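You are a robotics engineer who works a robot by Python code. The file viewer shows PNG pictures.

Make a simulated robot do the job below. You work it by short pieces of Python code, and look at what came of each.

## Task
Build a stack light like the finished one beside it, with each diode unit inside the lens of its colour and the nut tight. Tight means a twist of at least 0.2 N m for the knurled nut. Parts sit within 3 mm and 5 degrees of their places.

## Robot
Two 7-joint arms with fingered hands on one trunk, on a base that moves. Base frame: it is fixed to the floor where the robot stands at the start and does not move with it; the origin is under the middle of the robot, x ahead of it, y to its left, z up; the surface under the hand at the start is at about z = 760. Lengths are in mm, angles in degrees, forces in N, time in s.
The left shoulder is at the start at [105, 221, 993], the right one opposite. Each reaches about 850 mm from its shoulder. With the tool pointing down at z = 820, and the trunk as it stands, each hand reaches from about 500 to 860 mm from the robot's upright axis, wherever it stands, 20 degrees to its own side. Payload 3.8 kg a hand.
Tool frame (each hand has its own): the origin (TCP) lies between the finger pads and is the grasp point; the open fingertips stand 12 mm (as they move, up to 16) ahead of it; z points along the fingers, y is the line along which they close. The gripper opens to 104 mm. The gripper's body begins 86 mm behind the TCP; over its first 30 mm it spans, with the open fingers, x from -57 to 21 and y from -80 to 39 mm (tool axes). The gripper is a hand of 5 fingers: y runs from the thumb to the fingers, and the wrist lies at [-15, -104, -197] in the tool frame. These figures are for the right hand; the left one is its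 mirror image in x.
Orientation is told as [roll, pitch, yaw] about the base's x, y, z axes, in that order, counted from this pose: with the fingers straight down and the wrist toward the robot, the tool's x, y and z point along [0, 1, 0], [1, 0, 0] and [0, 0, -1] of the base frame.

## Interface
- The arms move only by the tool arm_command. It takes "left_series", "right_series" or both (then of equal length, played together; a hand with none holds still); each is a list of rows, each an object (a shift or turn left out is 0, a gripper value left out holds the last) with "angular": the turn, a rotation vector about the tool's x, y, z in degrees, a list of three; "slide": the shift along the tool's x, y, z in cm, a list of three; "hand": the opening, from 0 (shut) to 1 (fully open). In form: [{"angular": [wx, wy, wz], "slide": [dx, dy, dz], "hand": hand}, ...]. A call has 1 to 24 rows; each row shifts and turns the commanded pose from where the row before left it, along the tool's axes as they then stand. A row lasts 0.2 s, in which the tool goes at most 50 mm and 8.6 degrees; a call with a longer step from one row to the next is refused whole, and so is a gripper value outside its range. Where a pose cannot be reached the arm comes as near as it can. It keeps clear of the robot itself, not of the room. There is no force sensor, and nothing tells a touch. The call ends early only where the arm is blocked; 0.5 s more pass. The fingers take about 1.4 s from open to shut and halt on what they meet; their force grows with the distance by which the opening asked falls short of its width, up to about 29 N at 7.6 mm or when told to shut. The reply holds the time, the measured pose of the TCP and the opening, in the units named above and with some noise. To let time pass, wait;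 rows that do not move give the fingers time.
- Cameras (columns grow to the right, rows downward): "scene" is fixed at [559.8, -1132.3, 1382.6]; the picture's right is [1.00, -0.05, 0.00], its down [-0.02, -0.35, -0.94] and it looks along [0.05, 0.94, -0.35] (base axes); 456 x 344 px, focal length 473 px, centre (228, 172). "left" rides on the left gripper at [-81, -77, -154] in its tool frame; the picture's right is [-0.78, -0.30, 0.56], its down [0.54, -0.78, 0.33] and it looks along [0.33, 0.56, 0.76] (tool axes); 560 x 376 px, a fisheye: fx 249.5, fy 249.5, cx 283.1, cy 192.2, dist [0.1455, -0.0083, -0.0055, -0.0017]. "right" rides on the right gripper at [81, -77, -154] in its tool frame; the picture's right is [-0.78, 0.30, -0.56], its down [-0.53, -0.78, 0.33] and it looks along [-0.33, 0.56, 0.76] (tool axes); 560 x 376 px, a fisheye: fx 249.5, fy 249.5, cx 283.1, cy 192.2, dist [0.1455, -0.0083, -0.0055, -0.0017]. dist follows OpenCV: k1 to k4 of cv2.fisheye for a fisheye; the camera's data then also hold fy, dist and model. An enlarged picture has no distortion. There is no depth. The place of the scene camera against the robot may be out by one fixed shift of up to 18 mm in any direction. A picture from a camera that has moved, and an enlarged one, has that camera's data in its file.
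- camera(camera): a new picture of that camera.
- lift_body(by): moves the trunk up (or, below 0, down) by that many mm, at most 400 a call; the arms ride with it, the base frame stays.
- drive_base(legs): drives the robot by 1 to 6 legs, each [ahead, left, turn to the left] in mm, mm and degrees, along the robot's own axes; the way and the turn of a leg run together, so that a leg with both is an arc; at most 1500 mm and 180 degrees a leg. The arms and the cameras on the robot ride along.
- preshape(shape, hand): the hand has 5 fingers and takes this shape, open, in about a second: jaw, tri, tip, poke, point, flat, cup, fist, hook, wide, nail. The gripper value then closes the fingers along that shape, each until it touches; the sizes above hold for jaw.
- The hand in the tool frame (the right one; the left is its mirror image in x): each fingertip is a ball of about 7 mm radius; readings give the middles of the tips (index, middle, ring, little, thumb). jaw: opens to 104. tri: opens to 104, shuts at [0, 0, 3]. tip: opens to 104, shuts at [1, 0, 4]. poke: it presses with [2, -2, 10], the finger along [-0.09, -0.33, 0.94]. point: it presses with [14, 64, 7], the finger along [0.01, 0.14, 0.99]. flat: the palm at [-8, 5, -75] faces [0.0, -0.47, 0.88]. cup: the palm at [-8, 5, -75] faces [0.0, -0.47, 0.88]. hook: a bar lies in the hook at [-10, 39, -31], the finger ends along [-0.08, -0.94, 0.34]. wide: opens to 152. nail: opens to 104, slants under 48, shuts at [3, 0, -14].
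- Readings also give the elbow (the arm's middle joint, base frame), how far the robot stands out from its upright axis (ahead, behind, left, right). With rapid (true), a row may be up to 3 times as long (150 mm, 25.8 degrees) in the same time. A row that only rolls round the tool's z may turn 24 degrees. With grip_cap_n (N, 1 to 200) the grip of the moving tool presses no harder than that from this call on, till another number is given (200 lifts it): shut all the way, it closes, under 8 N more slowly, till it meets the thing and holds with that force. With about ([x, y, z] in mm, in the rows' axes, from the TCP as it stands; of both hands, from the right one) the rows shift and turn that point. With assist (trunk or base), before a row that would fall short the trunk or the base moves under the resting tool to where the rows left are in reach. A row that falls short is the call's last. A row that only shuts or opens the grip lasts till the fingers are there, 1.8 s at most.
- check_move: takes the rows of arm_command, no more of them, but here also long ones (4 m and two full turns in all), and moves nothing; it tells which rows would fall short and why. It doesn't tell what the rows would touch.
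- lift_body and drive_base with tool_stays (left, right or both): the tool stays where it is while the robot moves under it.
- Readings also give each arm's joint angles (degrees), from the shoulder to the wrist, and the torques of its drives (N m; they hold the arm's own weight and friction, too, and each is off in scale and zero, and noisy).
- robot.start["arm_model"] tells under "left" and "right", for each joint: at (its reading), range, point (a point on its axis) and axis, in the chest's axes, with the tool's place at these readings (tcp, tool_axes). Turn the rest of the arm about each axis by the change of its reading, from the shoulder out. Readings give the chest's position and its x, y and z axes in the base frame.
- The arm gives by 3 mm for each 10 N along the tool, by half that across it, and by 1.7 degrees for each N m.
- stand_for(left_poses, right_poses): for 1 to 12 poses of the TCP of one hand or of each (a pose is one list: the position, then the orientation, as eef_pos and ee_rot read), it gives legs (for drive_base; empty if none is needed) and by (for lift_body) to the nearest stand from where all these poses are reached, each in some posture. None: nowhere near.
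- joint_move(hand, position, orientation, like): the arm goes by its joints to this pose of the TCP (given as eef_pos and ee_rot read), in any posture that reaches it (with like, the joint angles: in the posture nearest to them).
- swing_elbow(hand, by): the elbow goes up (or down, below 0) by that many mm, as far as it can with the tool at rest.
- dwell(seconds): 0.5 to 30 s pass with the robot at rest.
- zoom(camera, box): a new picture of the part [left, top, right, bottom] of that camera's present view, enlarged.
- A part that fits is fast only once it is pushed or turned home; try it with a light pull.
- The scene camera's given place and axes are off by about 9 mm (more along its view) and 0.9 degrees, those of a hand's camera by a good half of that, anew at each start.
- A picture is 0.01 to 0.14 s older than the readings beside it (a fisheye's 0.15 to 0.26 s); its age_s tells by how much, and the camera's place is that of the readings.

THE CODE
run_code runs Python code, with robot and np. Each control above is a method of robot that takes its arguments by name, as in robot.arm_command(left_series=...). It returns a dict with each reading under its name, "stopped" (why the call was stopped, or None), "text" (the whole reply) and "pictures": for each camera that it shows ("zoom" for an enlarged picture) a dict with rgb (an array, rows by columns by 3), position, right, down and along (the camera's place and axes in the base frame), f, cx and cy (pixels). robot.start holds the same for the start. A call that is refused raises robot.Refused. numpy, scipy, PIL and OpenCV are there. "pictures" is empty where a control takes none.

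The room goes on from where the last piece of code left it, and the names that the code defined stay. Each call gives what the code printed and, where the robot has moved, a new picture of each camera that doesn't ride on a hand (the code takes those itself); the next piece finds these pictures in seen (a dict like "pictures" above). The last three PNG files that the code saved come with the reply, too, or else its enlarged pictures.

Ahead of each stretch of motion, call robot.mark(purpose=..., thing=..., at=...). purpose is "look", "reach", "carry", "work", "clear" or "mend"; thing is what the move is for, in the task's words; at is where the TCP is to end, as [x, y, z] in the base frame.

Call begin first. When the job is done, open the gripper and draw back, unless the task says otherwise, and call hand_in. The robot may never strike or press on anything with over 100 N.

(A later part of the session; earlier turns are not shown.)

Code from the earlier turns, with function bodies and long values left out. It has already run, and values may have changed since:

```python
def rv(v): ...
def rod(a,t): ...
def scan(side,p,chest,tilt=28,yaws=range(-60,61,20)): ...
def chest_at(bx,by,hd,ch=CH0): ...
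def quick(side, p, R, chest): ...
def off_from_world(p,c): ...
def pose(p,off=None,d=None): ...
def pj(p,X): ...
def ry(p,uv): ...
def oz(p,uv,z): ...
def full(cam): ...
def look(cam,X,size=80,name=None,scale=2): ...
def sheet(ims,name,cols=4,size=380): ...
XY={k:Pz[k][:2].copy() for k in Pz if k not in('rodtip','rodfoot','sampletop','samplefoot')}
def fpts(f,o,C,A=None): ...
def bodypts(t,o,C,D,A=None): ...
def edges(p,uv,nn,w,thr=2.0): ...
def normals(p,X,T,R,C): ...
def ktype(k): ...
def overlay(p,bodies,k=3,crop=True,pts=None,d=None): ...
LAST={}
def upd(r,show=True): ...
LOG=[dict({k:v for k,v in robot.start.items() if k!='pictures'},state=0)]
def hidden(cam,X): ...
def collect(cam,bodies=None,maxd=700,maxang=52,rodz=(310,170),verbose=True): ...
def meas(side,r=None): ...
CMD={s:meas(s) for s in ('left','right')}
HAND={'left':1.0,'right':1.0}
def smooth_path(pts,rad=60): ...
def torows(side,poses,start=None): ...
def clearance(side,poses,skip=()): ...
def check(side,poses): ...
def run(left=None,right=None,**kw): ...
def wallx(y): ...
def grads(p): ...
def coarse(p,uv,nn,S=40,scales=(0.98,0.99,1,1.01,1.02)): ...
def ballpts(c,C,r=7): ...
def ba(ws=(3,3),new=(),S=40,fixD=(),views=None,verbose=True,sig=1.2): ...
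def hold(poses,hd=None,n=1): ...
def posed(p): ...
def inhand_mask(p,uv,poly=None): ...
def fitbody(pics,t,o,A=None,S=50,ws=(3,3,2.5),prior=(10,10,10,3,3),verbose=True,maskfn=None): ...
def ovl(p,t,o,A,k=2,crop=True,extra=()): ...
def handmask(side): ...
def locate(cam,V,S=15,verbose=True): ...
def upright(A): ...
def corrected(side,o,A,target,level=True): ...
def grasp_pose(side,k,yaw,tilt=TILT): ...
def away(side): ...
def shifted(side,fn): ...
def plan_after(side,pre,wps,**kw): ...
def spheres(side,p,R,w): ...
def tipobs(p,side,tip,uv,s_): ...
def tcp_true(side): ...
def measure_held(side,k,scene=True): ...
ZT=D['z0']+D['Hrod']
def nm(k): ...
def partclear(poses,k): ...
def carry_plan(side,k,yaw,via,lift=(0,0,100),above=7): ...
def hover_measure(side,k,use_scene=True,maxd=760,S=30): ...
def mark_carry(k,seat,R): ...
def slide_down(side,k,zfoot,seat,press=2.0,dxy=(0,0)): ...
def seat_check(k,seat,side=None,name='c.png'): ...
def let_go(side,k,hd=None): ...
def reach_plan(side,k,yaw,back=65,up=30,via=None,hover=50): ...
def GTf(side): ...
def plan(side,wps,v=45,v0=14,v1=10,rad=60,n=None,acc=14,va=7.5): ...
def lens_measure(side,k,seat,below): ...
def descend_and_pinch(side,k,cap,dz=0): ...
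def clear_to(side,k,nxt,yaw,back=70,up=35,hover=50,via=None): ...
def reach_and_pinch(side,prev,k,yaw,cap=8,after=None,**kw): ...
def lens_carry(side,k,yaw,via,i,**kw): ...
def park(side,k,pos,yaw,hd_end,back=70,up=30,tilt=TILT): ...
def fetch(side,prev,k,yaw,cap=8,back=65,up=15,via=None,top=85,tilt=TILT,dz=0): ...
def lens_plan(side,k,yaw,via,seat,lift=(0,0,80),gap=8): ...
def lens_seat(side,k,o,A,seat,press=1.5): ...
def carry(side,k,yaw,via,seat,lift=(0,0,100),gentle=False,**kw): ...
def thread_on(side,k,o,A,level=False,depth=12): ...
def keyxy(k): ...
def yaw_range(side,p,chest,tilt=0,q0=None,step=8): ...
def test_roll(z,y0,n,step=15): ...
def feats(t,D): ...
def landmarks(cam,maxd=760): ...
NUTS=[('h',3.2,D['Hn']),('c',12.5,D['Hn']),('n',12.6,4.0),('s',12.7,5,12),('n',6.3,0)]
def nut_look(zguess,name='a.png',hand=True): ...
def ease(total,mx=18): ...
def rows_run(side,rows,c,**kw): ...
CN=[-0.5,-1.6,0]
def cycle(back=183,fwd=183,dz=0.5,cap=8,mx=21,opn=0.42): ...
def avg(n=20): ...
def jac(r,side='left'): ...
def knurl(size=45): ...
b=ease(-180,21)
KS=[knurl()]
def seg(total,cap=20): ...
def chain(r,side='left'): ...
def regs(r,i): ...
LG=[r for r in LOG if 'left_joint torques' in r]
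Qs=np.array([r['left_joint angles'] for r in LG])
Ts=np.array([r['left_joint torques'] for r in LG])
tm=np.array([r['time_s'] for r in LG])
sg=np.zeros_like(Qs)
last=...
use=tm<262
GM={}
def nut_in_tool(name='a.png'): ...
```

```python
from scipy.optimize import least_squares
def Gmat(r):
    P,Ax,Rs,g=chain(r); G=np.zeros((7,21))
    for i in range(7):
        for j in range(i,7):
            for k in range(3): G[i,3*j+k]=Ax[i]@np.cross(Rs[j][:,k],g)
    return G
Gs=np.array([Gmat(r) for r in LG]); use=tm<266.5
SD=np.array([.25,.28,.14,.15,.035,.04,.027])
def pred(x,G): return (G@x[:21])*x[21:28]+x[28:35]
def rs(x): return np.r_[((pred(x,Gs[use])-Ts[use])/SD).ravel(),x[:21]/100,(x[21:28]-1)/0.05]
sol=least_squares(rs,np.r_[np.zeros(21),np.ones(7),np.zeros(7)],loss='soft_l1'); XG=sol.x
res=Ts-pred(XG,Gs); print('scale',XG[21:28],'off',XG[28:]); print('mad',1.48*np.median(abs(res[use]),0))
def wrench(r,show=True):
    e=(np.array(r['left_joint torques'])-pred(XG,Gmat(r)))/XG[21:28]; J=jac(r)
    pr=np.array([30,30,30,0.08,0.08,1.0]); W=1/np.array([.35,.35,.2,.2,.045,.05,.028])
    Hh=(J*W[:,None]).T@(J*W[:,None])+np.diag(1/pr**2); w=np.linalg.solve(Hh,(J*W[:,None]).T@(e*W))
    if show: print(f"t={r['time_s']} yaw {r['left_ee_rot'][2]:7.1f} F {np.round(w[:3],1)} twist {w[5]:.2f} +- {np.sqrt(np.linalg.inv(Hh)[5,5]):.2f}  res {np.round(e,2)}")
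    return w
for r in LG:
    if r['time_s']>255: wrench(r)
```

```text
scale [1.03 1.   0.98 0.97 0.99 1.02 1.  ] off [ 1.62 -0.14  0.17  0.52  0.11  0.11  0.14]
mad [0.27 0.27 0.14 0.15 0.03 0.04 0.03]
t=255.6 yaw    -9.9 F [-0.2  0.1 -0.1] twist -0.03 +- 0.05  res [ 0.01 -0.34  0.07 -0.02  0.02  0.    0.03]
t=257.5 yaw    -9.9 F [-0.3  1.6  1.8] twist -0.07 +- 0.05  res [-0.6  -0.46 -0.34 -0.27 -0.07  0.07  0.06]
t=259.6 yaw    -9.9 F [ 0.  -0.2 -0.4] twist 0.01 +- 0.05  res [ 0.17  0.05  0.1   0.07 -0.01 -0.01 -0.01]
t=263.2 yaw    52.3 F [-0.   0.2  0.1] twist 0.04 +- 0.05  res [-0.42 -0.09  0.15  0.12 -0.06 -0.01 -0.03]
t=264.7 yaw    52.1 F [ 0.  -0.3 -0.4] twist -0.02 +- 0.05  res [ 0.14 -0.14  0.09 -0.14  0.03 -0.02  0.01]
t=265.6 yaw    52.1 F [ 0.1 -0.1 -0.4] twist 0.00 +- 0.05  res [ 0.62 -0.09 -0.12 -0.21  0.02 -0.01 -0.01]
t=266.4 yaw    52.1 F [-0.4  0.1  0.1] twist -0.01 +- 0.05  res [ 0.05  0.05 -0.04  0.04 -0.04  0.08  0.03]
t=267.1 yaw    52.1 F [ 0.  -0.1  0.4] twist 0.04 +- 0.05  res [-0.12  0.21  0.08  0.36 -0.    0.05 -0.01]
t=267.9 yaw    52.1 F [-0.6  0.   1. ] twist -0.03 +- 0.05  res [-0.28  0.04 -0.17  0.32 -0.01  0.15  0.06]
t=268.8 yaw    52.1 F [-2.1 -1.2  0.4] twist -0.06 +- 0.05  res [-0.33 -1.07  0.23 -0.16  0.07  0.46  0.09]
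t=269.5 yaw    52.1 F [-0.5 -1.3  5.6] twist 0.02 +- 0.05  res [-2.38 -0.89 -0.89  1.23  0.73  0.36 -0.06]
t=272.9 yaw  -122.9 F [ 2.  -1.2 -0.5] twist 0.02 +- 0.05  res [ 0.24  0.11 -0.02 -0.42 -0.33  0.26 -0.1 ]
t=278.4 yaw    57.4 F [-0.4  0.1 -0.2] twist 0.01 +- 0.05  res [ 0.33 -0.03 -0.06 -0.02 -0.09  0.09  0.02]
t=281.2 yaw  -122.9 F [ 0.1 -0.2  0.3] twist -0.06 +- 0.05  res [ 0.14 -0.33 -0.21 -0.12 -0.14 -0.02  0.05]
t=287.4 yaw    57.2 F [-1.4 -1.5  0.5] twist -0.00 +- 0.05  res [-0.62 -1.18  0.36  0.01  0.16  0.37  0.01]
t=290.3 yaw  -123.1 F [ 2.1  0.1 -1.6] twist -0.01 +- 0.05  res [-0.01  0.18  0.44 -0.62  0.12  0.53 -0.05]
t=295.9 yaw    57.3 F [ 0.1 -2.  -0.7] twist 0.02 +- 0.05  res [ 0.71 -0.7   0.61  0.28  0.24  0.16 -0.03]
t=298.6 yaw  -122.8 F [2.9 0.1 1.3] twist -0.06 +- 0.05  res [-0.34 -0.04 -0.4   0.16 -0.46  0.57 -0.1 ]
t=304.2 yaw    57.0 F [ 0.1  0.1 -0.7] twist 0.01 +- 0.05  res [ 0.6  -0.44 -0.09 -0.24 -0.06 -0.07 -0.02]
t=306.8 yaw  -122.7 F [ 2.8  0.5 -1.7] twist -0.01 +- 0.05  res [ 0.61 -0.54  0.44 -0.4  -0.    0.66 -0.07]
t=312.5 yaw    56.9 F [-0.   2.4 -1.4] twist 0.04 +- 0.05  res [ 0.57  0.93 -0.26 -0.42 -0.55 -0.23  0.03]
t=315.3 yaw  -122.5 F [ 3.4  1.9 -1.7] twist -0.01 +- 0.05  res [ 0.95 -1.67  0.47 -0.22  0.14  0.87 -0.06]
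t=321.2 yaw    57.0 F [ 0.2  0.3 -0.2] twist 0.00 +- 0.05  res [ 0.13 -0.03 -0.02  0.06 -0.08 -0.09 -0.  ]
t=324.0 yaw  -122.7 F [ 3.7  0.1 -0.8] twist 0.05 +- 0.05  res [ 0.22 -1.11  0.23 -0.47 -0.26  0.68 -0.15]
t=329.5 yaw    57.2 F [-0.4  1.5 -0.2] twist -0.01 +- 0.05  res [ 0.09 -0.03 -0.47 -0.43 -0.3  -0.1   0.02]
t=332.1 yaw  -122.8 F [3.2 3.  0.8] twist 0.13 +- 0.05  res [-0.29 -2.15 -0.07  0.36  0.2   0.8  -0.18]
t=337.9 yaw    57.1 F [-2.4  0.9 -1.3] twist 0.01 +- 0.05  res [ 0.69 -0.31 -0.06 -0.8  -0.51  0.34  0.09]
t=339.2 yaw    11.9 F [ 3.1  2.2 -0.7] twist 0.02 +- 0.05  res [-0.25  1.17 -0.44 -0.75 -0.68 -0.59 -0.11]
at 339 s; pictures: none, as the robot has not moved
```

```python
for r in LG[-8:]: print(r['time_s'],r['left_ee_rot'],r['left_eef_pos'],r['left_joint angles'],r['left_elbow'],r['chest position'],r["left joints allow a turn about the tool's z of"])
print(LAST.get('text'))
```

```text
312.5 [-0.3, 0.2, 56.9] [573.6, 193.4, 1069.5] [158.1, 23.1, -102.5, 92.7, 101.7, -115.1, 114.8] [356.8, 404.3, 1207.3] [133.3, 96.9, 1014.3] [200.0, -30.0]
315.3 [0.2, -0.3, -122.5] [572.8, 191.2, 1069.5] [127.0, 31.1, -72.1, 70.1, 135.3, -107.8, -62.6] [418.5, 442.9, 1096.6] [132.6, 97.7, 1017.5] [20.0, -210.0]
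321.2 [-0.2, 0.0, 57.0] [575.5, 192.4, 1070.7] [158.5, 22.9, -102.7, 92.5, 101.7, -115.1, 114.6] [358.7, 403.3, 1207.9] [133.4, 96.4, 1012.3] [200.0, -30.0]
324.0 [0.5, -0.2, -122.7] [572.9, 191.9, 1071.3] [127.0, 31.3, -72.1, 70.3, 135.4, -107.7, -62.7] [416.0, 446.0, 1097.2] [132.1, 97.4, 1017.7] [20.0, -210.0]
329.5 [0.1, 0.2, 57.2] [573.6, 192.9, 1069.7] [158.3, 22.8, -102.7, 92.2, 101.9, -115.4, 114.7] [357.8, 405.8, 1209.1] [133.9, 96.7, 1013.3] [200.0, -30.0]
332.1 [0.4, -0.3, -122.8] [574.5, 191.5, 1070.1] [128.7, 31.2, -73.7, 69.8, 136.7, -107.5, -63.3] [418.8, 445.3, 1097.9] [133.3, 98.0, 1014.9] [20.0, -210.0]
337.9 [0.0, 0.2, 57.1] [573.8, 194.7, 1067.7] [157.5, 23.2, -102.1, 92.9, 101.4, -115.4, 115.2] [361.2, 406.6, 1207.1] [133.5, 96.2, 1014.0] [200.0, -30.0]
339.2 [-0.1, 0.0, 11.9] [575.4, 191.4, 1068.4] [154.8, 38.7, -94.8, 106.5, 94.6, -95.5, 77.0] [348.9, 477.5, 1175.7] [132.4, 95.5, 1014.0] [150.0, -70.0]
time_s: 339.2
left_eef_pos: [575.4, 191.4, 1068.4]
left_ee_rot: [-0.1, 0.0, 11.9]
left_opening: 20.5
left_shape: tip
left_fingertips: [[-3.5, 13.8, 3.4], [8.3, -3.5, -58.5], [24.9, -5.2, -64.9], [36.9, -6.2, -69.6], [-3.7, -16.8, 2.9]]
left_joint angles: [154.8, 38.7, -94.8, 106.5, 94.6, -95.5, 77.0]
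left_joint torques: [10.74, 0.23, 5.37, -4.69, -1.43, -0.29, 0.03]
left_elbow: [348.9, 477.5, 1175.7]
right_eef_pos: [589.2, -122.0, 880.8]
right_ee_rot: [28.3, 0.1, -0.1]
right_opening: 63.0
right_shape: tip
right_fingertips: [[0.7, 38.4, 4.0], [-9.4, -4.2, -46.6], [-24.2, -7.2, -54.5], [-35.7, -8.1, -61.8], [0.1, -39.1, 3.2]]
right_joint angles: [128.1, 86.4, -100.9, 126.4, -91.4, 51.3, -128.0]
right_joint torques: [8.52, -3.36, 7.93, -0.93, -0.18, -0.87, 0.01]
right_elbow: [219.2, -414.1, 1013.1]
left joints allow a turn about the tool's z of: [150.0, -70.0]
trunk travel left (down, up): [-100.0, 356.0]
robot x, y, heading: [68.6, 97.6, -0.0]
stands out: [576.0, 379.0, 444.0, 579.0]
chest position: [132.4, 95.5, 1014.0]
chest axes: [[0.9459, -0.0014, -0.3246], [0.0018, 1.0, 0.0009], [0.3246, -0.0015, 0.9459]]
at 339 s; pictures: none, as the robot has not moved
```

```python
robot.mark(purpose='work',thing='knurled nut',at=CMD['left'][0].round(1).tolist())
r=upd(robot.preshape(shape='tri',hand='left')); HAND['left']=1.0
print(r['time_s'],r['left_eef_pos'],CMD['left'][0],r['left_ee_rot'],r['left_opening'],r['left_fingertips']); wrench(r)
c=nut_in_tool()
```

```text
340.1 [574.7, 193.8, 1067.7] [ 575.01  193.86 1066.18] [-0.2, 0.0, 12.2] 93.2 [[-7.7, 54.8, 3.9], [8.7, 50.1, 3.4], [24.9, -6.1, -57.1], [36.5, -6.9, -65.7], [-0.7, -54.7, 3.5]]
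t=340.1 yaw    12.2 F [-0.2 -0.3 -0. ] twist -0.13 +- 0.05  res [ 0.15 -0.83 -0.05 -0.03  0.01 -0.1   0.07]
locate left ['cap', 'sample', 'flange', 'top'] [-0.35  0.35  0.53  0.03 -0.01 -0.03] sd [0.14 0.12 0.16] med 0.42
rod axis at the knurl in the tool [ 0.8  -1.83  3.92] tcp true [ 575.99  193.41 1067.7 ] cmd [ 575.01  193.86 1066.18]
nut in the tool [-0.05 -2.22  3.77] world [ -0.2   -0.91 -27.35]
at 340 s; pictures: scene, a.png
```

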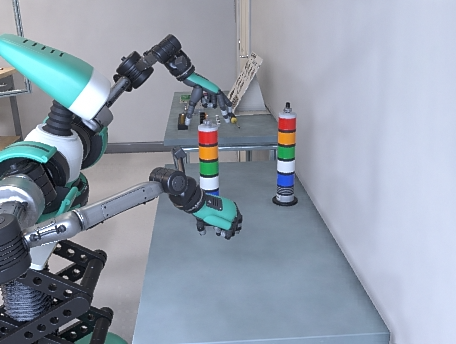

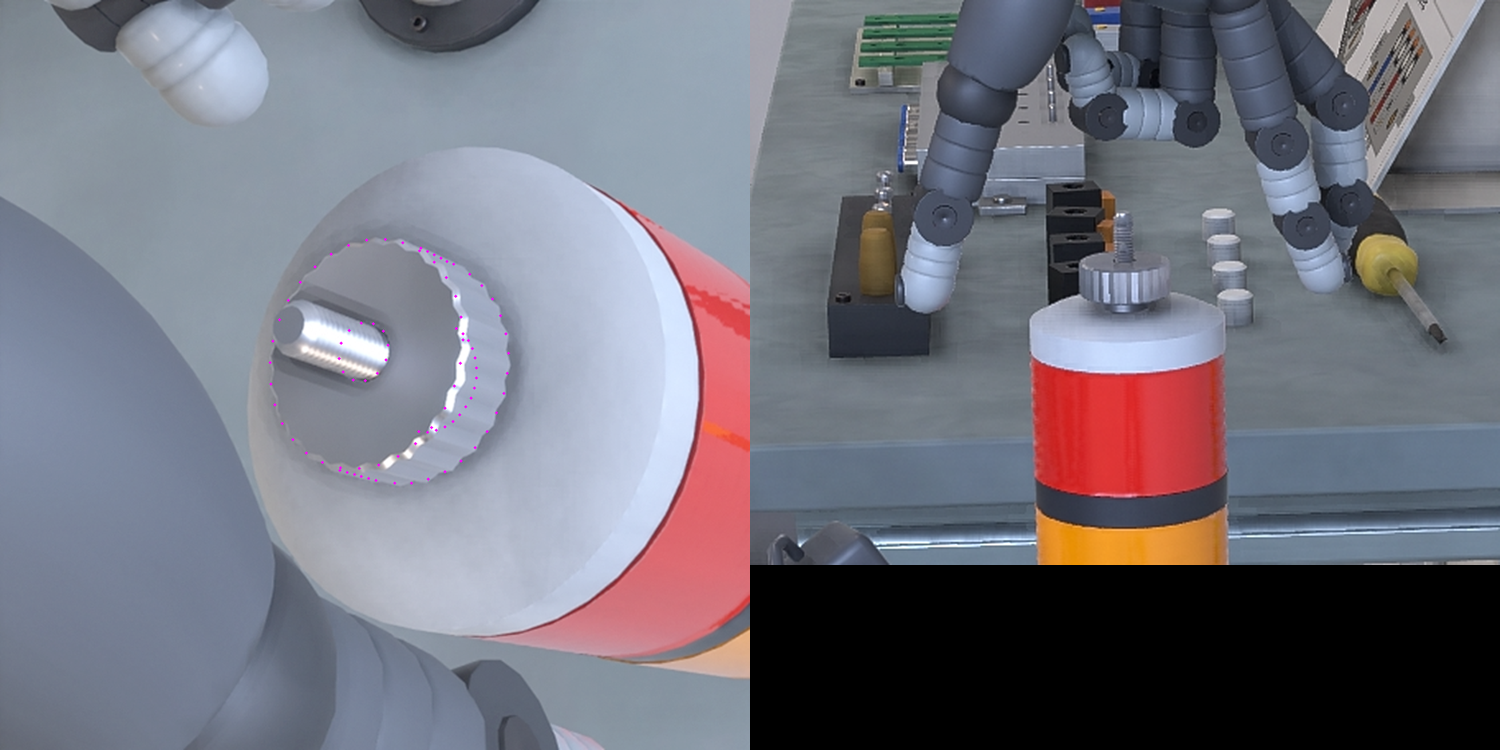

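```python
CN=[0.0,-1.0,0]
r=rows_run('left',[{'slide':[0,-0.12,0.03],'hand':0.8},{'hand':0.0},{'hand':0.0}],CN,grip_cap_n=20); wrench(r); print(r['left_fingertips']); KS=[knurl()]
tp=np.array(r['left_fingertips'])
if 14<r['left_opening']<26:
    r=seg(45); wrench(r); print(r['left_fingertips'])
sheet(KS,'b.png',2,750)
```

```text
t=345.0 at [ 572.4  192.  1068.1] off [-1.44 -1.61  2.22] rot [-0.1  -0.02  0.1 ] yaw 12.1 open 42.2 tips [-6.5, 39.1, 7.5] [-0.2, -16.0, 2.2] torques [11.6, -0.1, 5.57, -5.13, -1.84, 0.59, 0.28]
t=345.0 yaw    12.1 F [-0.5  4.6 -1.5] twist -0.06 +- 0.05  res [ 0.63  0.85 -0.22 -1.19 -1.09  0.28  0.14]
[[-6.5, 39.1, 7.5], [10.3, 17.1, 3.7], [24.4, -7.1, -59.7], [35.8, -7.3, -66.0], [-0.2, -16.0, 2.2]]
at 345 s; pictures: scene, b.png
```

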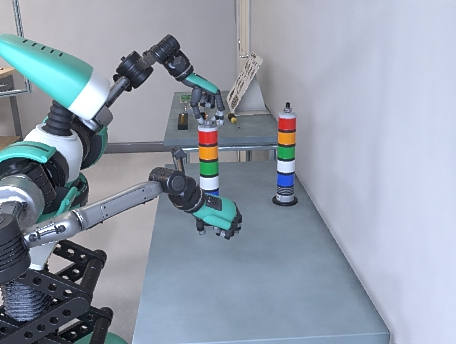

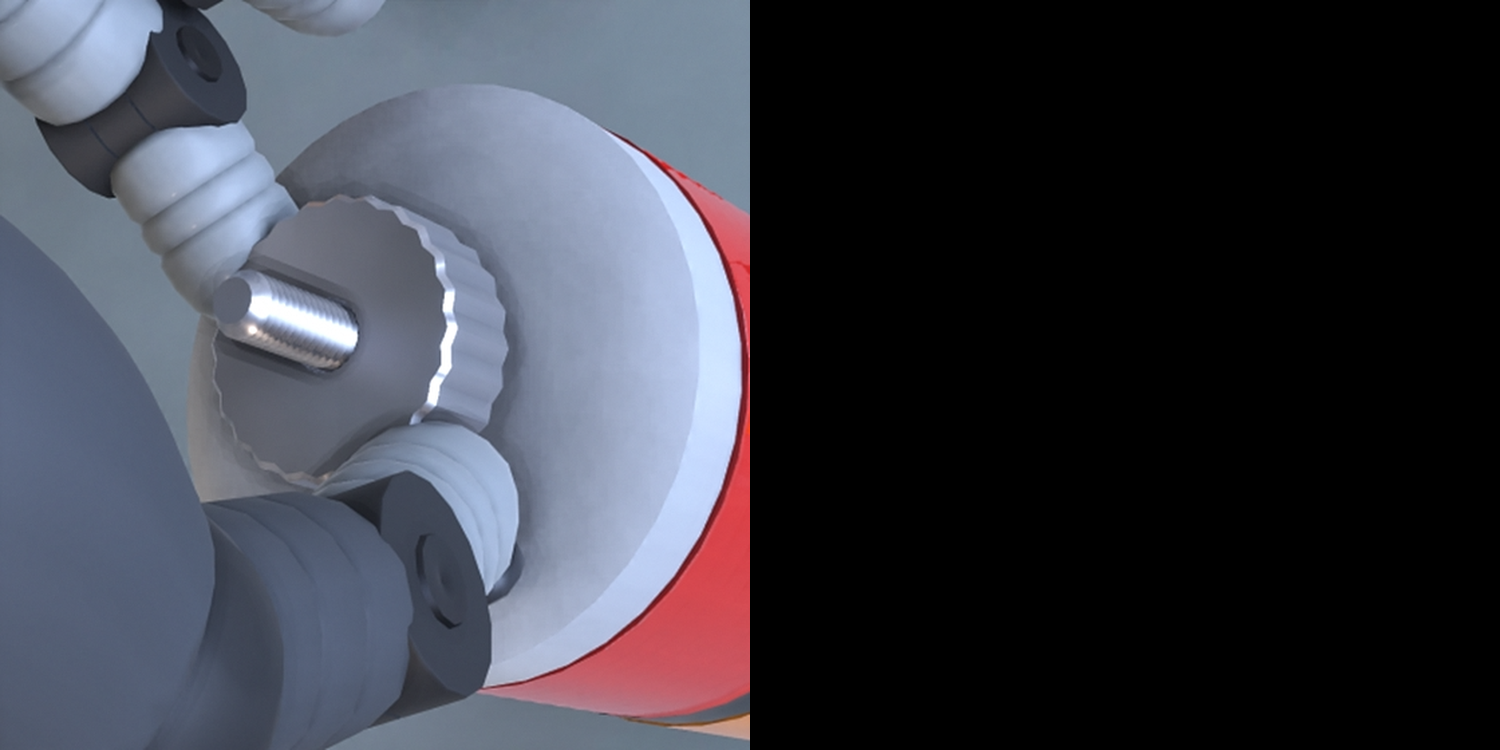

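```python
pa=look('left',np.r_[XY['rod'],ZT-18]+[12,0,0],130); pb=look('scene',np.r_[XY['rod'],ZT-10],60)
sheet([pa['rgb'],pb['rgb'][40:260,100:400]],'a.png',2,800); print(pb['rgb'].shape)
```

```text
(344, 456, 3)
at 345 s; pictures: a.png
```

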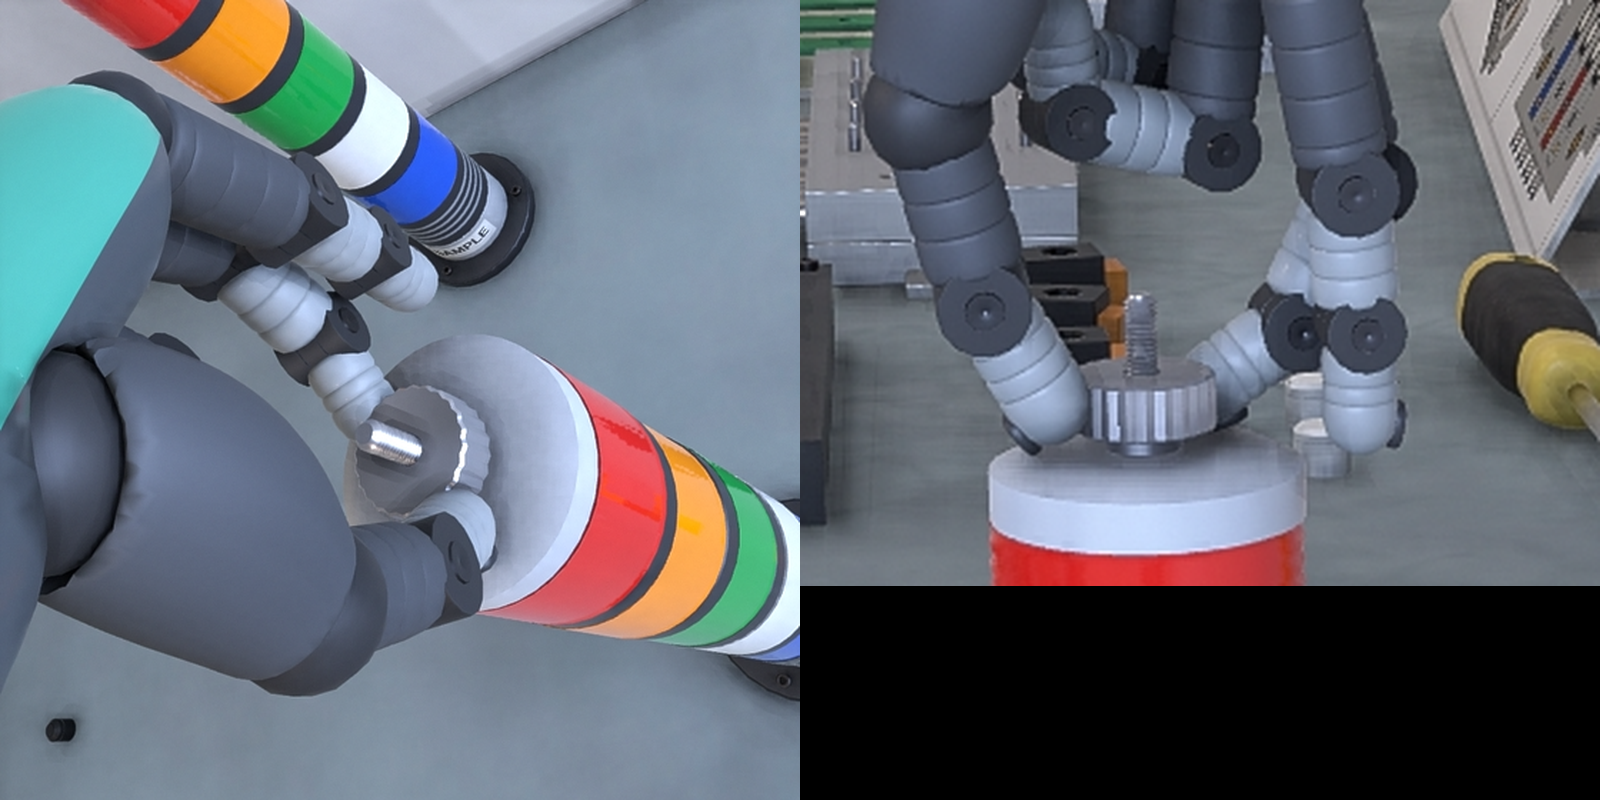

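```python
robot.mark(purpose='mend',thing='knurled nut',at=(CMD['left'][0]+[0,0,1]).round(1).tolist())
r=rows_run('left',[{'slide':[0,0.08,-0.1],'hand':0.42},{'hand':0.42}],CN,grip_cap_n=20); wrench(r); print(r['left_fingertips'])
pa=look('left',np.r_[XY['rod'],ZT-18]+[12,0,0],130); pb=look('scene',np.r_[XY['rod'],ZT-10],60)
sheet([pa['rgb'],pb['rgb'][40:260,100:400]],'a.png',2,800)
```

```text
t=346.0 at [ 575.1  192.9 1069.3] off [ 0.48 -0.88  2.42] rot [-0.2  -0.04  0.2 ] yaw 12.2 open 40.6 tips [-7.3, 34.1, 5.8] [0.1, -20.0, 2.8] torques [10.97, -0.9, 5.28, -4.47, -1.29, 0.26, 0.18]
t=346.0 yaw    12.2 F [0.3 2.5 0.1] twist -0.06 +- 0.05  res [-0.04  0.07 -0.53 -0.54 -0.54 -0.05  0.04]
[[-7.3, 34.1, 5.8], [10.1, 18.3, 4.1], [24.4, -7.1, -59.7], [36.1, -7.7, -67.0], [0.1, -20.0, 2.8]]
at 346 s; pictures: scene, a.png
```

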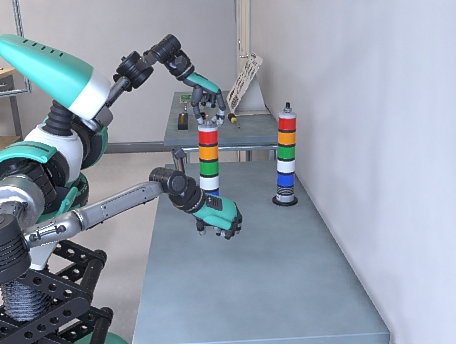

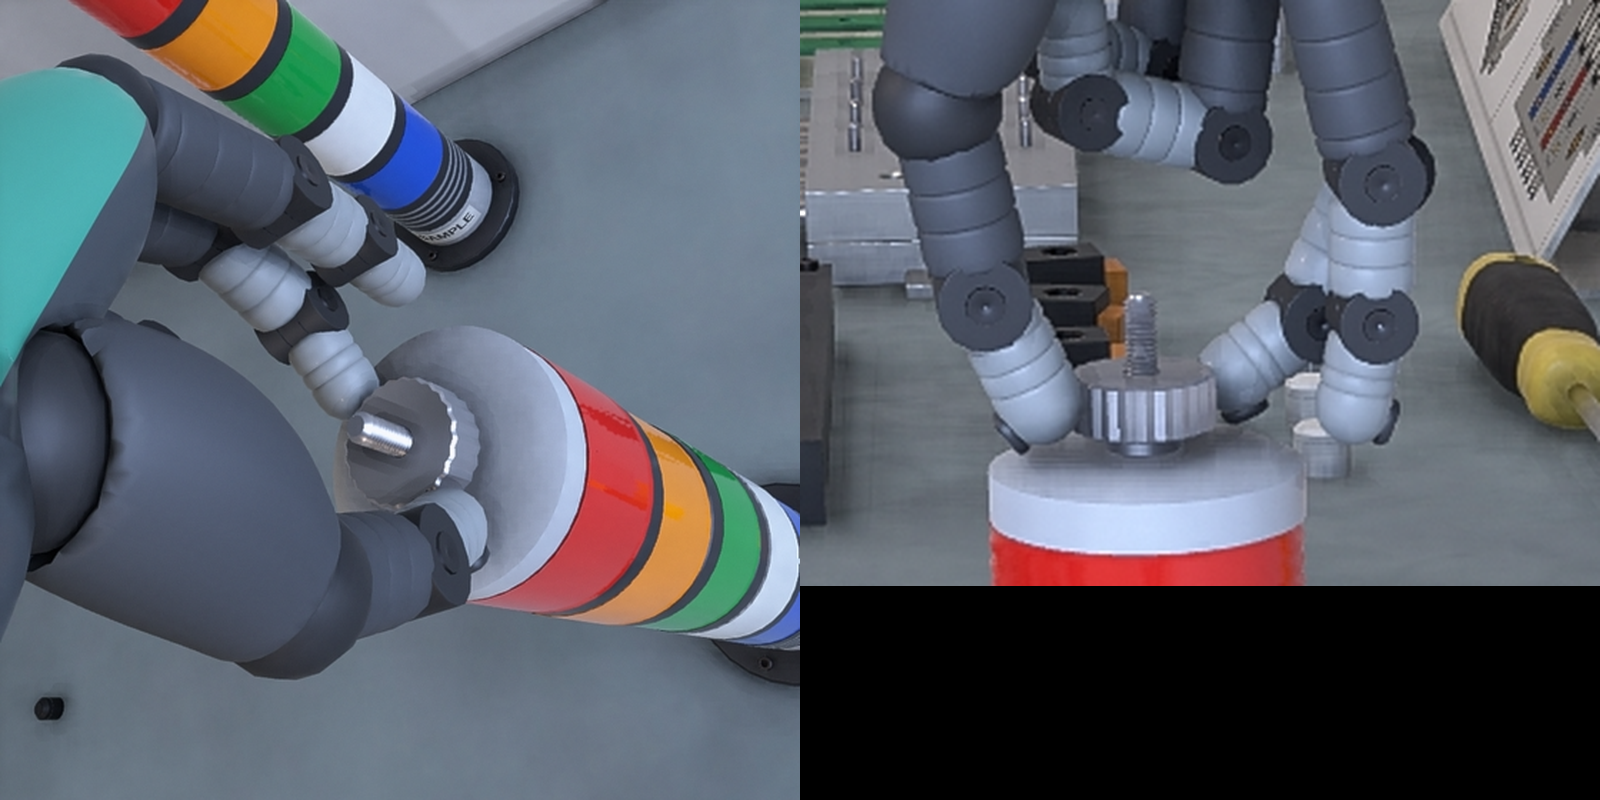

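```python
r=rows_run('left',[{'hand':1.0}],CN,grip_cap_n=20); wrench(r); print(r['left_fingertips'])
pa=look('left',np.r_[XY['rod'],ZT-18]+[25,0,0],150); pb=look('scene',np.r_[XY['rod'],ZT-10],60)
sheet([pa['rgb'],pb['rgb'][20:260,40:440]],'a.png',2,800)
```

```text
t=351.2 at [ 575.6  194.2 1069.3] off [0.98 0.42 2.42] rot [-0.2  -0.04  0.2 ] yaw 12.2 open 96.8 tips [-7.6, 57.1, 3.9] [0.1, -58.6, 1.7] torques [11.26, -1.19, 5.75, -4.01, -0.8, 0.3, 0.17]
t=351.2 yaw    12.2 F [-0.1  0.1 -0.1] twist -0.04 +- 0.05  res [ 0.23 -0.21 -0.06 -0.08 -0.05 -0.01  0.03]
[[-7.6, 57.1, 3.9], [8.0, 59.3, 3.9], [24.7, -6.9, -55.0], [37.0, -8.6, -61.8], [0.1, -58.6, 1.7]]
at 352 s; pictures: scene, a.png
```

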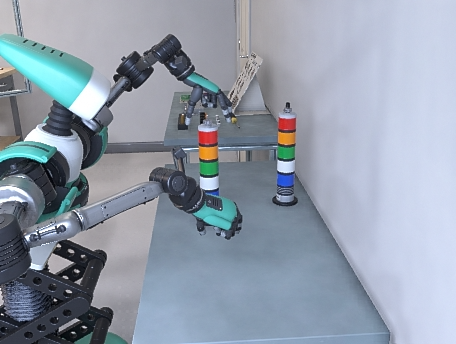

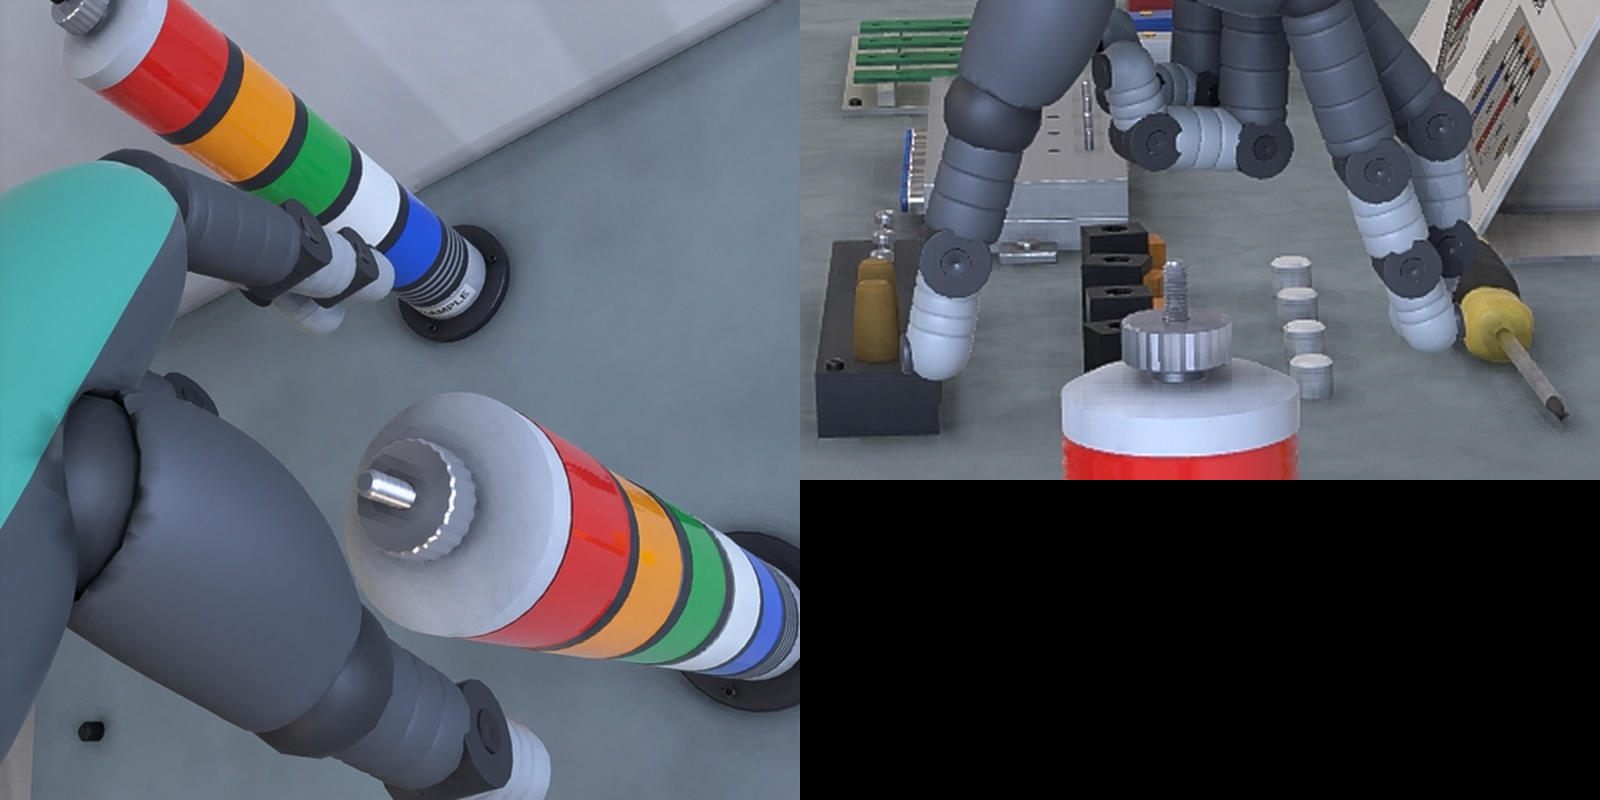

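```python
robot.mark(purpose='work',thing='knurled nut',at=CMD['left'][0].round(1).tolist())
r=rows_run('left',[{'hand':0.42}],CN,grip_cap_n=20); wrench(r); tp=np.array(r['left_fingertips']); print(tp)
if abs(tp[0,1]-tp[1,1])<4:
    r=rows_run('left',[{'slide':[0,-0.05,0.1],'hand':0.3},{'hand':0.0}],CN,grip_cap_n=20); wrench(r); print(r['left_fingertips'])
KS=[knurl()]
pa=look('left',np.r_[XY['rod'],ZT-18]+[12,0,0],130); pb=look('scene',np.r_[XY['rod'],ZT-10],60)
sheet([pa['rgb'],pb['rgb'][40:260,100:400]],'a.png',2,800)
```

```text
t=353.4 at [ 575.6  194.2 1069.3] off [0.98 0.42 2.42] rot [-0.2  -0.04  0.2 ] yaw 12.2 open 42.4 tips [-8.9, 28.3, 3.6] [-0.5, -29.0, 2.8] torques [11.32, -1.13, 5.63, -3.9, -0.76, 0.29, 0.16]
t=353.4 yaw    12.2 F [-0.1  0.   0.2] twist -0.03 +- 0.05  res [ 0.28 -0.15 -0.18  0.04 -0.01 -0.02  0.02]
[[ -8.9  28.3   3.6]
 [  9.2  28.9   3.7]
 [ 24.7  -6.9 -55. ]
 [ 37.   -8.6 -61.8]
 [ -0.5 -29.    2.8]]
t=354.9 at [ 574.   194.  1068.1] off [-0.13  0.32  2.22] rot [-0.2  -0.04  0.2 ] yaw 12.2 open 18.5 tips [-8.5, 15.2, 3.4] [0.6, -17.7, 3.0] torques [10.83, -0.47, 5.71, -4.31, -1.17, 0.35, 0.2]
t=354.9 yaw    12.2 F [ 0.1  1.8 -0.3] twist -0.04 +- 0.05  res [-0.16  0.51 -0.09 -0.38 -0.42  0.04  0.06]
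[[-8.5, 15.2, 3.4], [9.0, 15.1, 3.2], [25.0, -6.7, -56.8], [35.8, -7.7, -63.8], [0.6, -17.7, 3.0]]
at 355 s; pictures: scene, a.png
```

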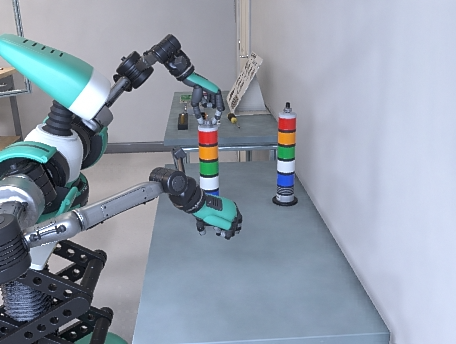

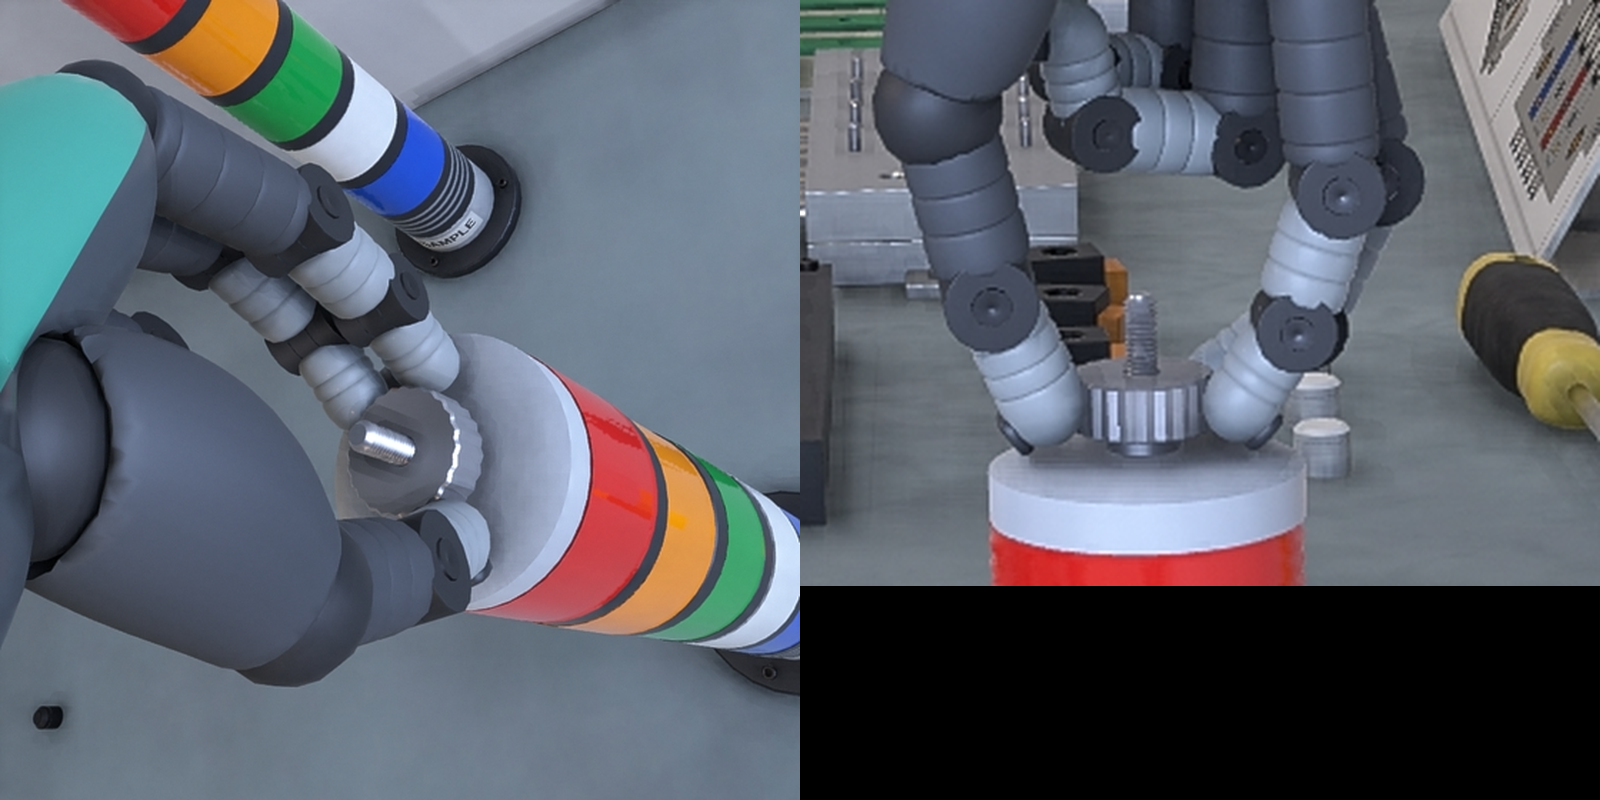

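```python
for i in range(3):
    r=seg(45); w=wrench(r); print(r['left_fingertips'])
    tp=np.array(r['left_fingertips'])
    if w[5]>0.1 or abs(tp[4,0])>3.5 or np.linalg.norm(w[:3])>6: break
o2,A2=nut_look(ZT-27.5,hand=False)
sheet(KS,'b.png',2,600)
```

```text
t=356.2 at [ 574.   194.3 1068.2] off [0.01 1.38 2.32] rot [-0.22  0.02  0.4 ] yaw -32.6 open 16.3 tips [-9.1, 13.7, 4.3] [-4.3, -16.6, 2.6] torques [12.54, -2.46, 7.32, -2.54, -0.16, 1.37, 0.16]
t=356.2 yaw   -32.6 F [-2.1  0.9 -1.7] twist 0.08 +- 0.05  res [ 1.2  -0.51  0.91  0.46  0.21  0.61  0.02]
[[-9.1, 13.7, 4.3], [8.9, 12.6, 2.7], [24.9, -4.4, -65.3], [37.6, -6.1, -70.8], [-4.3, -16.6, 2.6]]
nut foot vs tip [  1.2   -0.   -27.39] lean [ 0.55 -0.84]
at 356 s; pictures: scene, a.png, b.png
```

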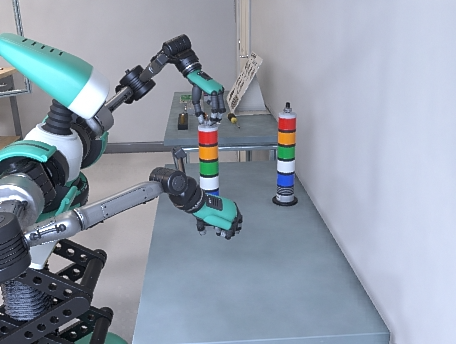

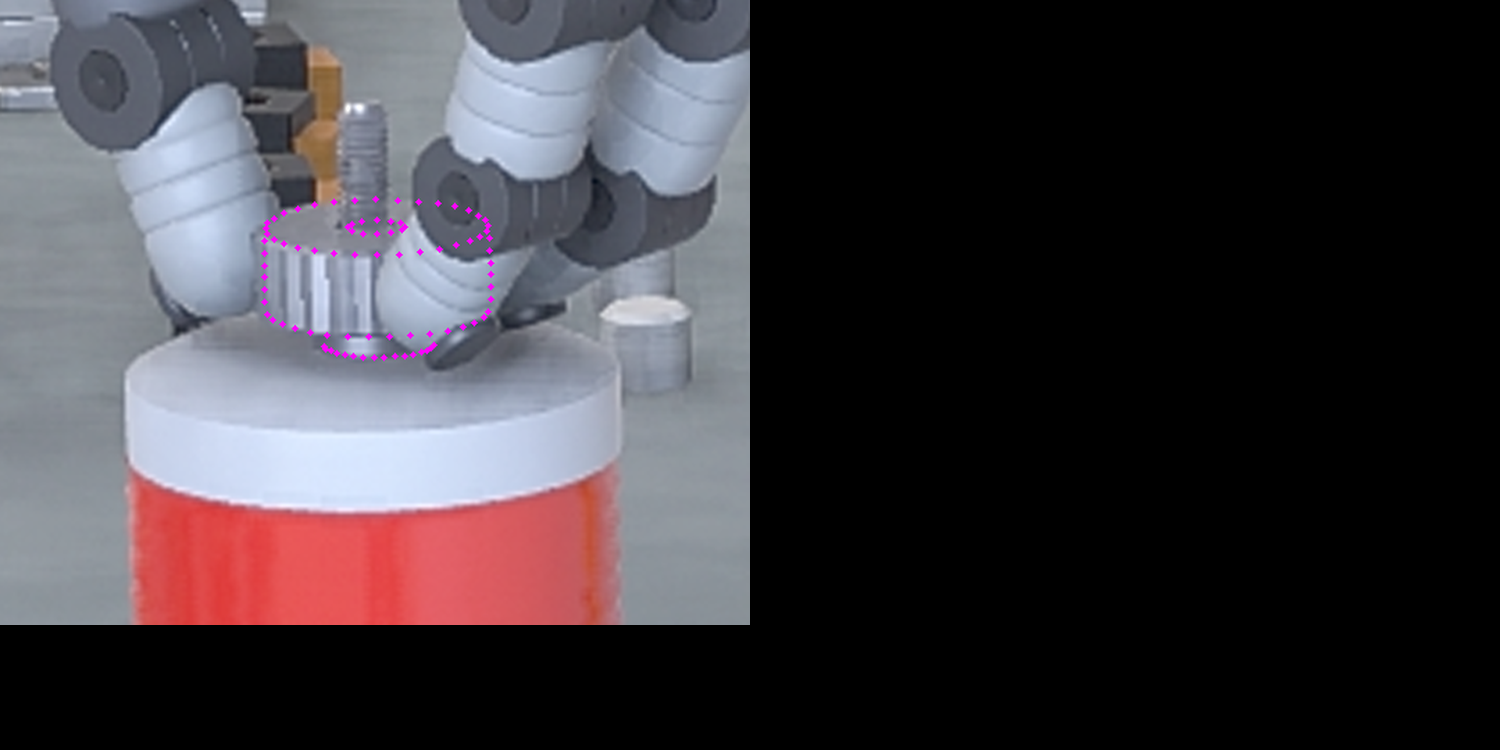

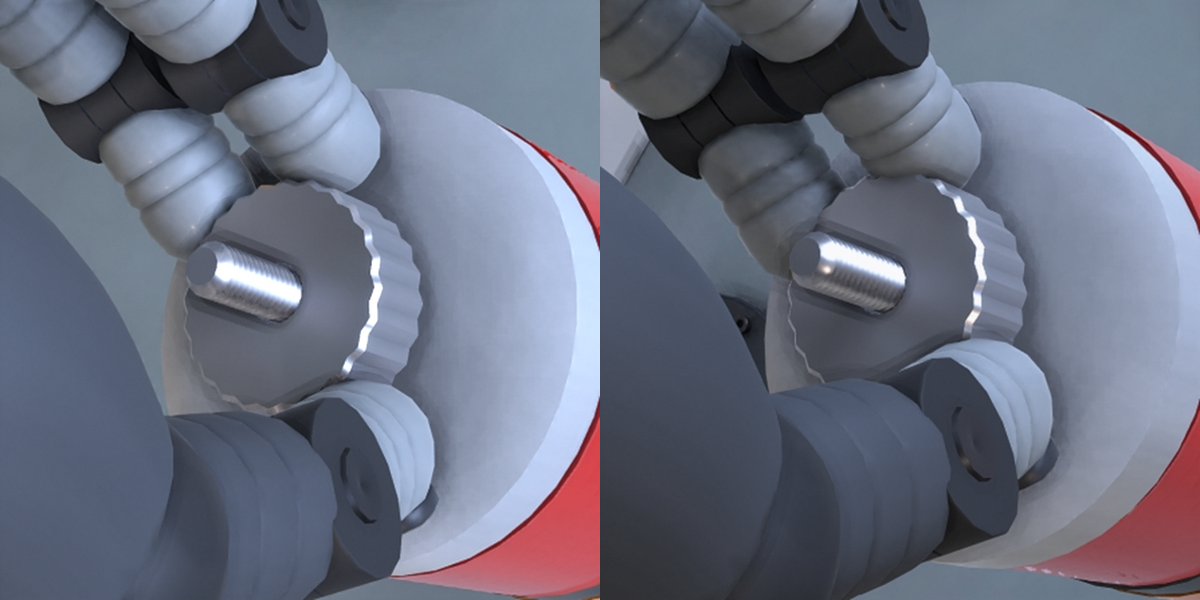

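```python
from scipy.ndimage import map_coordinates
def kphase(show=False,N=None):
    pa=look('left',np.r_[XY['rod'],ZT-18],45); locate('left',landmarks('left',760))
    o,A=fitbody([pa],NUTS,np.r_[XY['rod'],ZT-27.4],None,maskfn=handmask('left'),S=35,prior=(5,5,0.2,0.5,0.5),verbose=False)
    yaw=LAST['left_ee_rot'][2]; R,C=pose(pa); a0=np.arctan2(C[1]-o[1],C[0]-o[0])
    th=a0+np.radians(np.linspace(-180,180,1440,endpoint=False)); rr=np.linspace(10.5,14.5,80); g=pa['rgb'].astype(float).mean(2)
    X=np.stack([o[0]+rr[:,None]*np.cos(th),o[1]+rr[:,None]*np.sin(th),np.full((80,1440),o[2]+13.3)],-1).reshape(-1,3)
    uv=pj(pa,X); im=map_coordinates(g,[uv[:,1],uv[:,0]],order=1).reshape(80,1440)
    hh=np.linspace(4.5,13,60)
    X=np.stack([np.broadcast_to(o[0]+12.4*np.cos(th),(60,1440)),np.broadcast_to(o[1]+12.4*np.sin(th),(60,1440)),np.broadcast_to(o[2]+hh[:,None],(60,1440))],-1).reshape(-1,3)
    uv=pj(pa,X); im2=map_coordinates(g,[uv[:,1],uv[:,0]],order=1).reshape(60,1440)
    return dict(th=np.degrees(th),top=im,side=im2,o=o,pa=pa,yaw=yaw)
K0=kphase()
from PIL import Image
Image.fromarray(np.clip(np.vstack([K0['top'],K0['side'][::-1]]).repeat(2,0),0,255).astype(np.uint8)).save('a.png')
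ps=look('scene',np.r_[XY['rod'],ZT-20],40); SC=[ps]
sheet([K0['pa']['rgb'],ps['rgb'][110:230,150:310]],'b.png',2,750)
```

```text
locate left ['flange', 'top'] [ 0.59  1.87 -0.17  0.19 -0.04  0.02] sd [0.31 0.21 0.48] med 0.95
at 356 s; pictures: a.png, b.png
```

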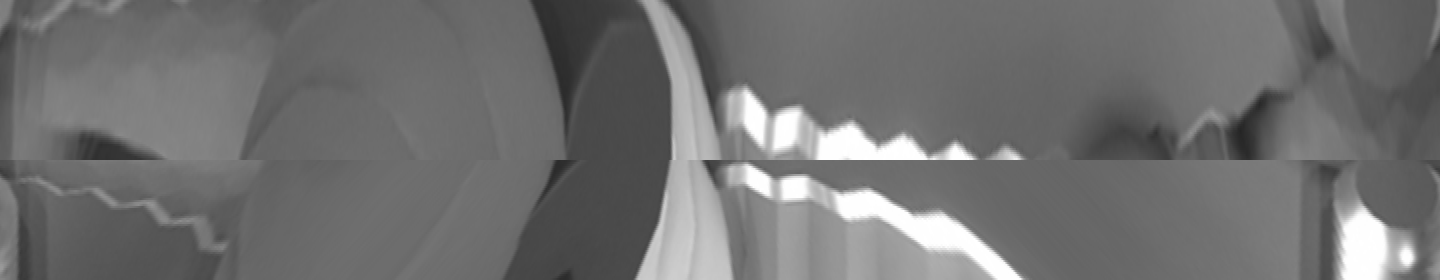

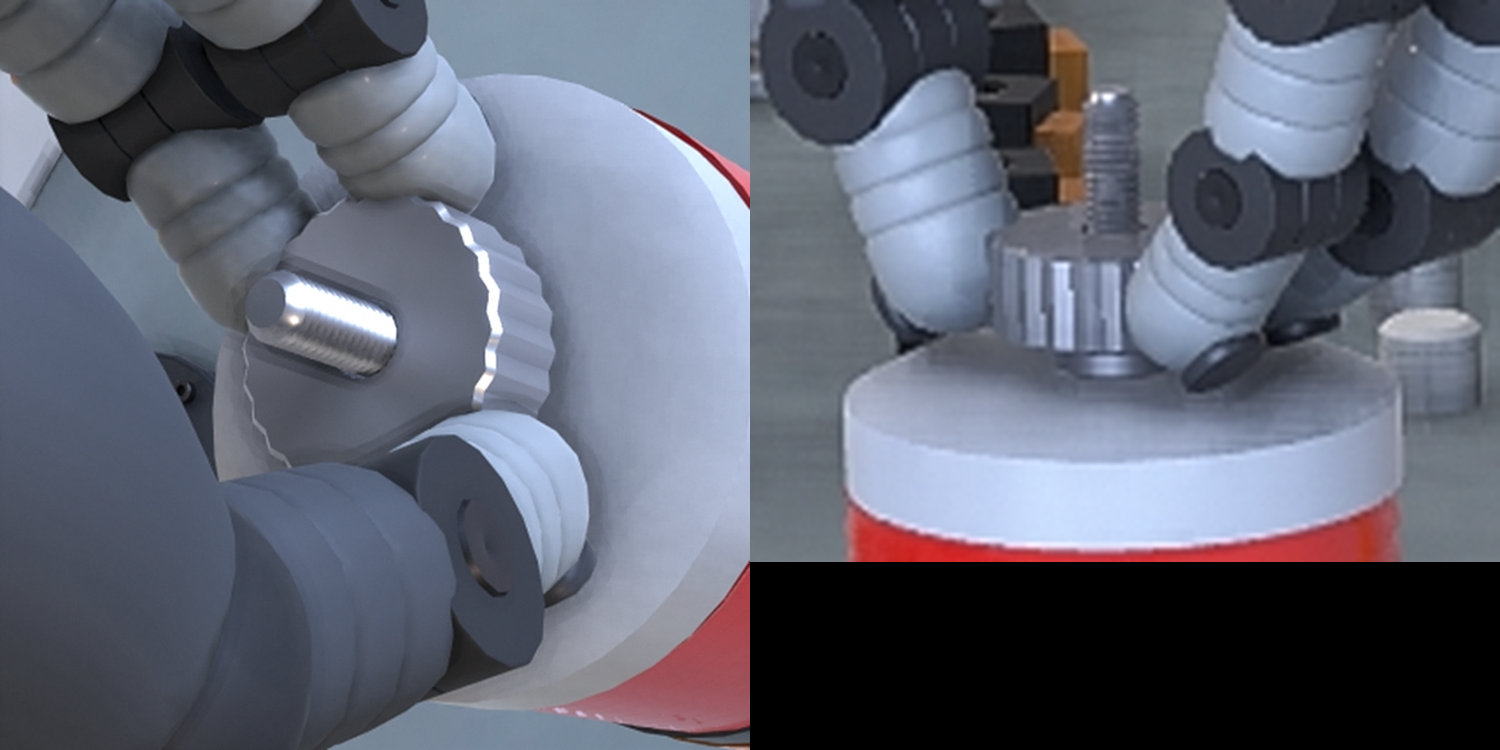

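```python
import cv2
def ortho(pa,z,half=18,s=20):
    p,R=meas('left'); c=np.r_[XY['rod']]; u=np.arange(-half*s,half*s)/s
    X=np.stack([c[0]+np.broadcast_to(u[None,:],(len(u),len(u))),c[1]-np.broadcast_to(u[:,None],(len(u),len(u))),np.full((len(u),len(u)),z)],-1).reshape(-1,3)
    Rc=np.array([pa['right'],pa['down'],pa['along']]); Y=(X-np.array(pa['position']))@Rc.T; uv=np.c_[pa['f']*Y[:,0]/Y[:,2]+pa['cx'],pa['f']*Y[:,1]/Y[:,2]+pa['cy']]
    return cv2.remap(pa['rgb'],uv[:,0].reshape(len(u),-1).astype(np.float32),uv[:,1].reshape(len(u),-1).astype(np.float32),cv2.INTER_CUBIC)
im=ortho(K0['pa'],ZT-27.4+13.3); Image.fromarray(im).save('a.png'); print(K0['o']-np.r_[XY['rod'],ZT])
```

```text
[ -0.13   0.21 -27.32]
at 356 s; pictures: a.png
```

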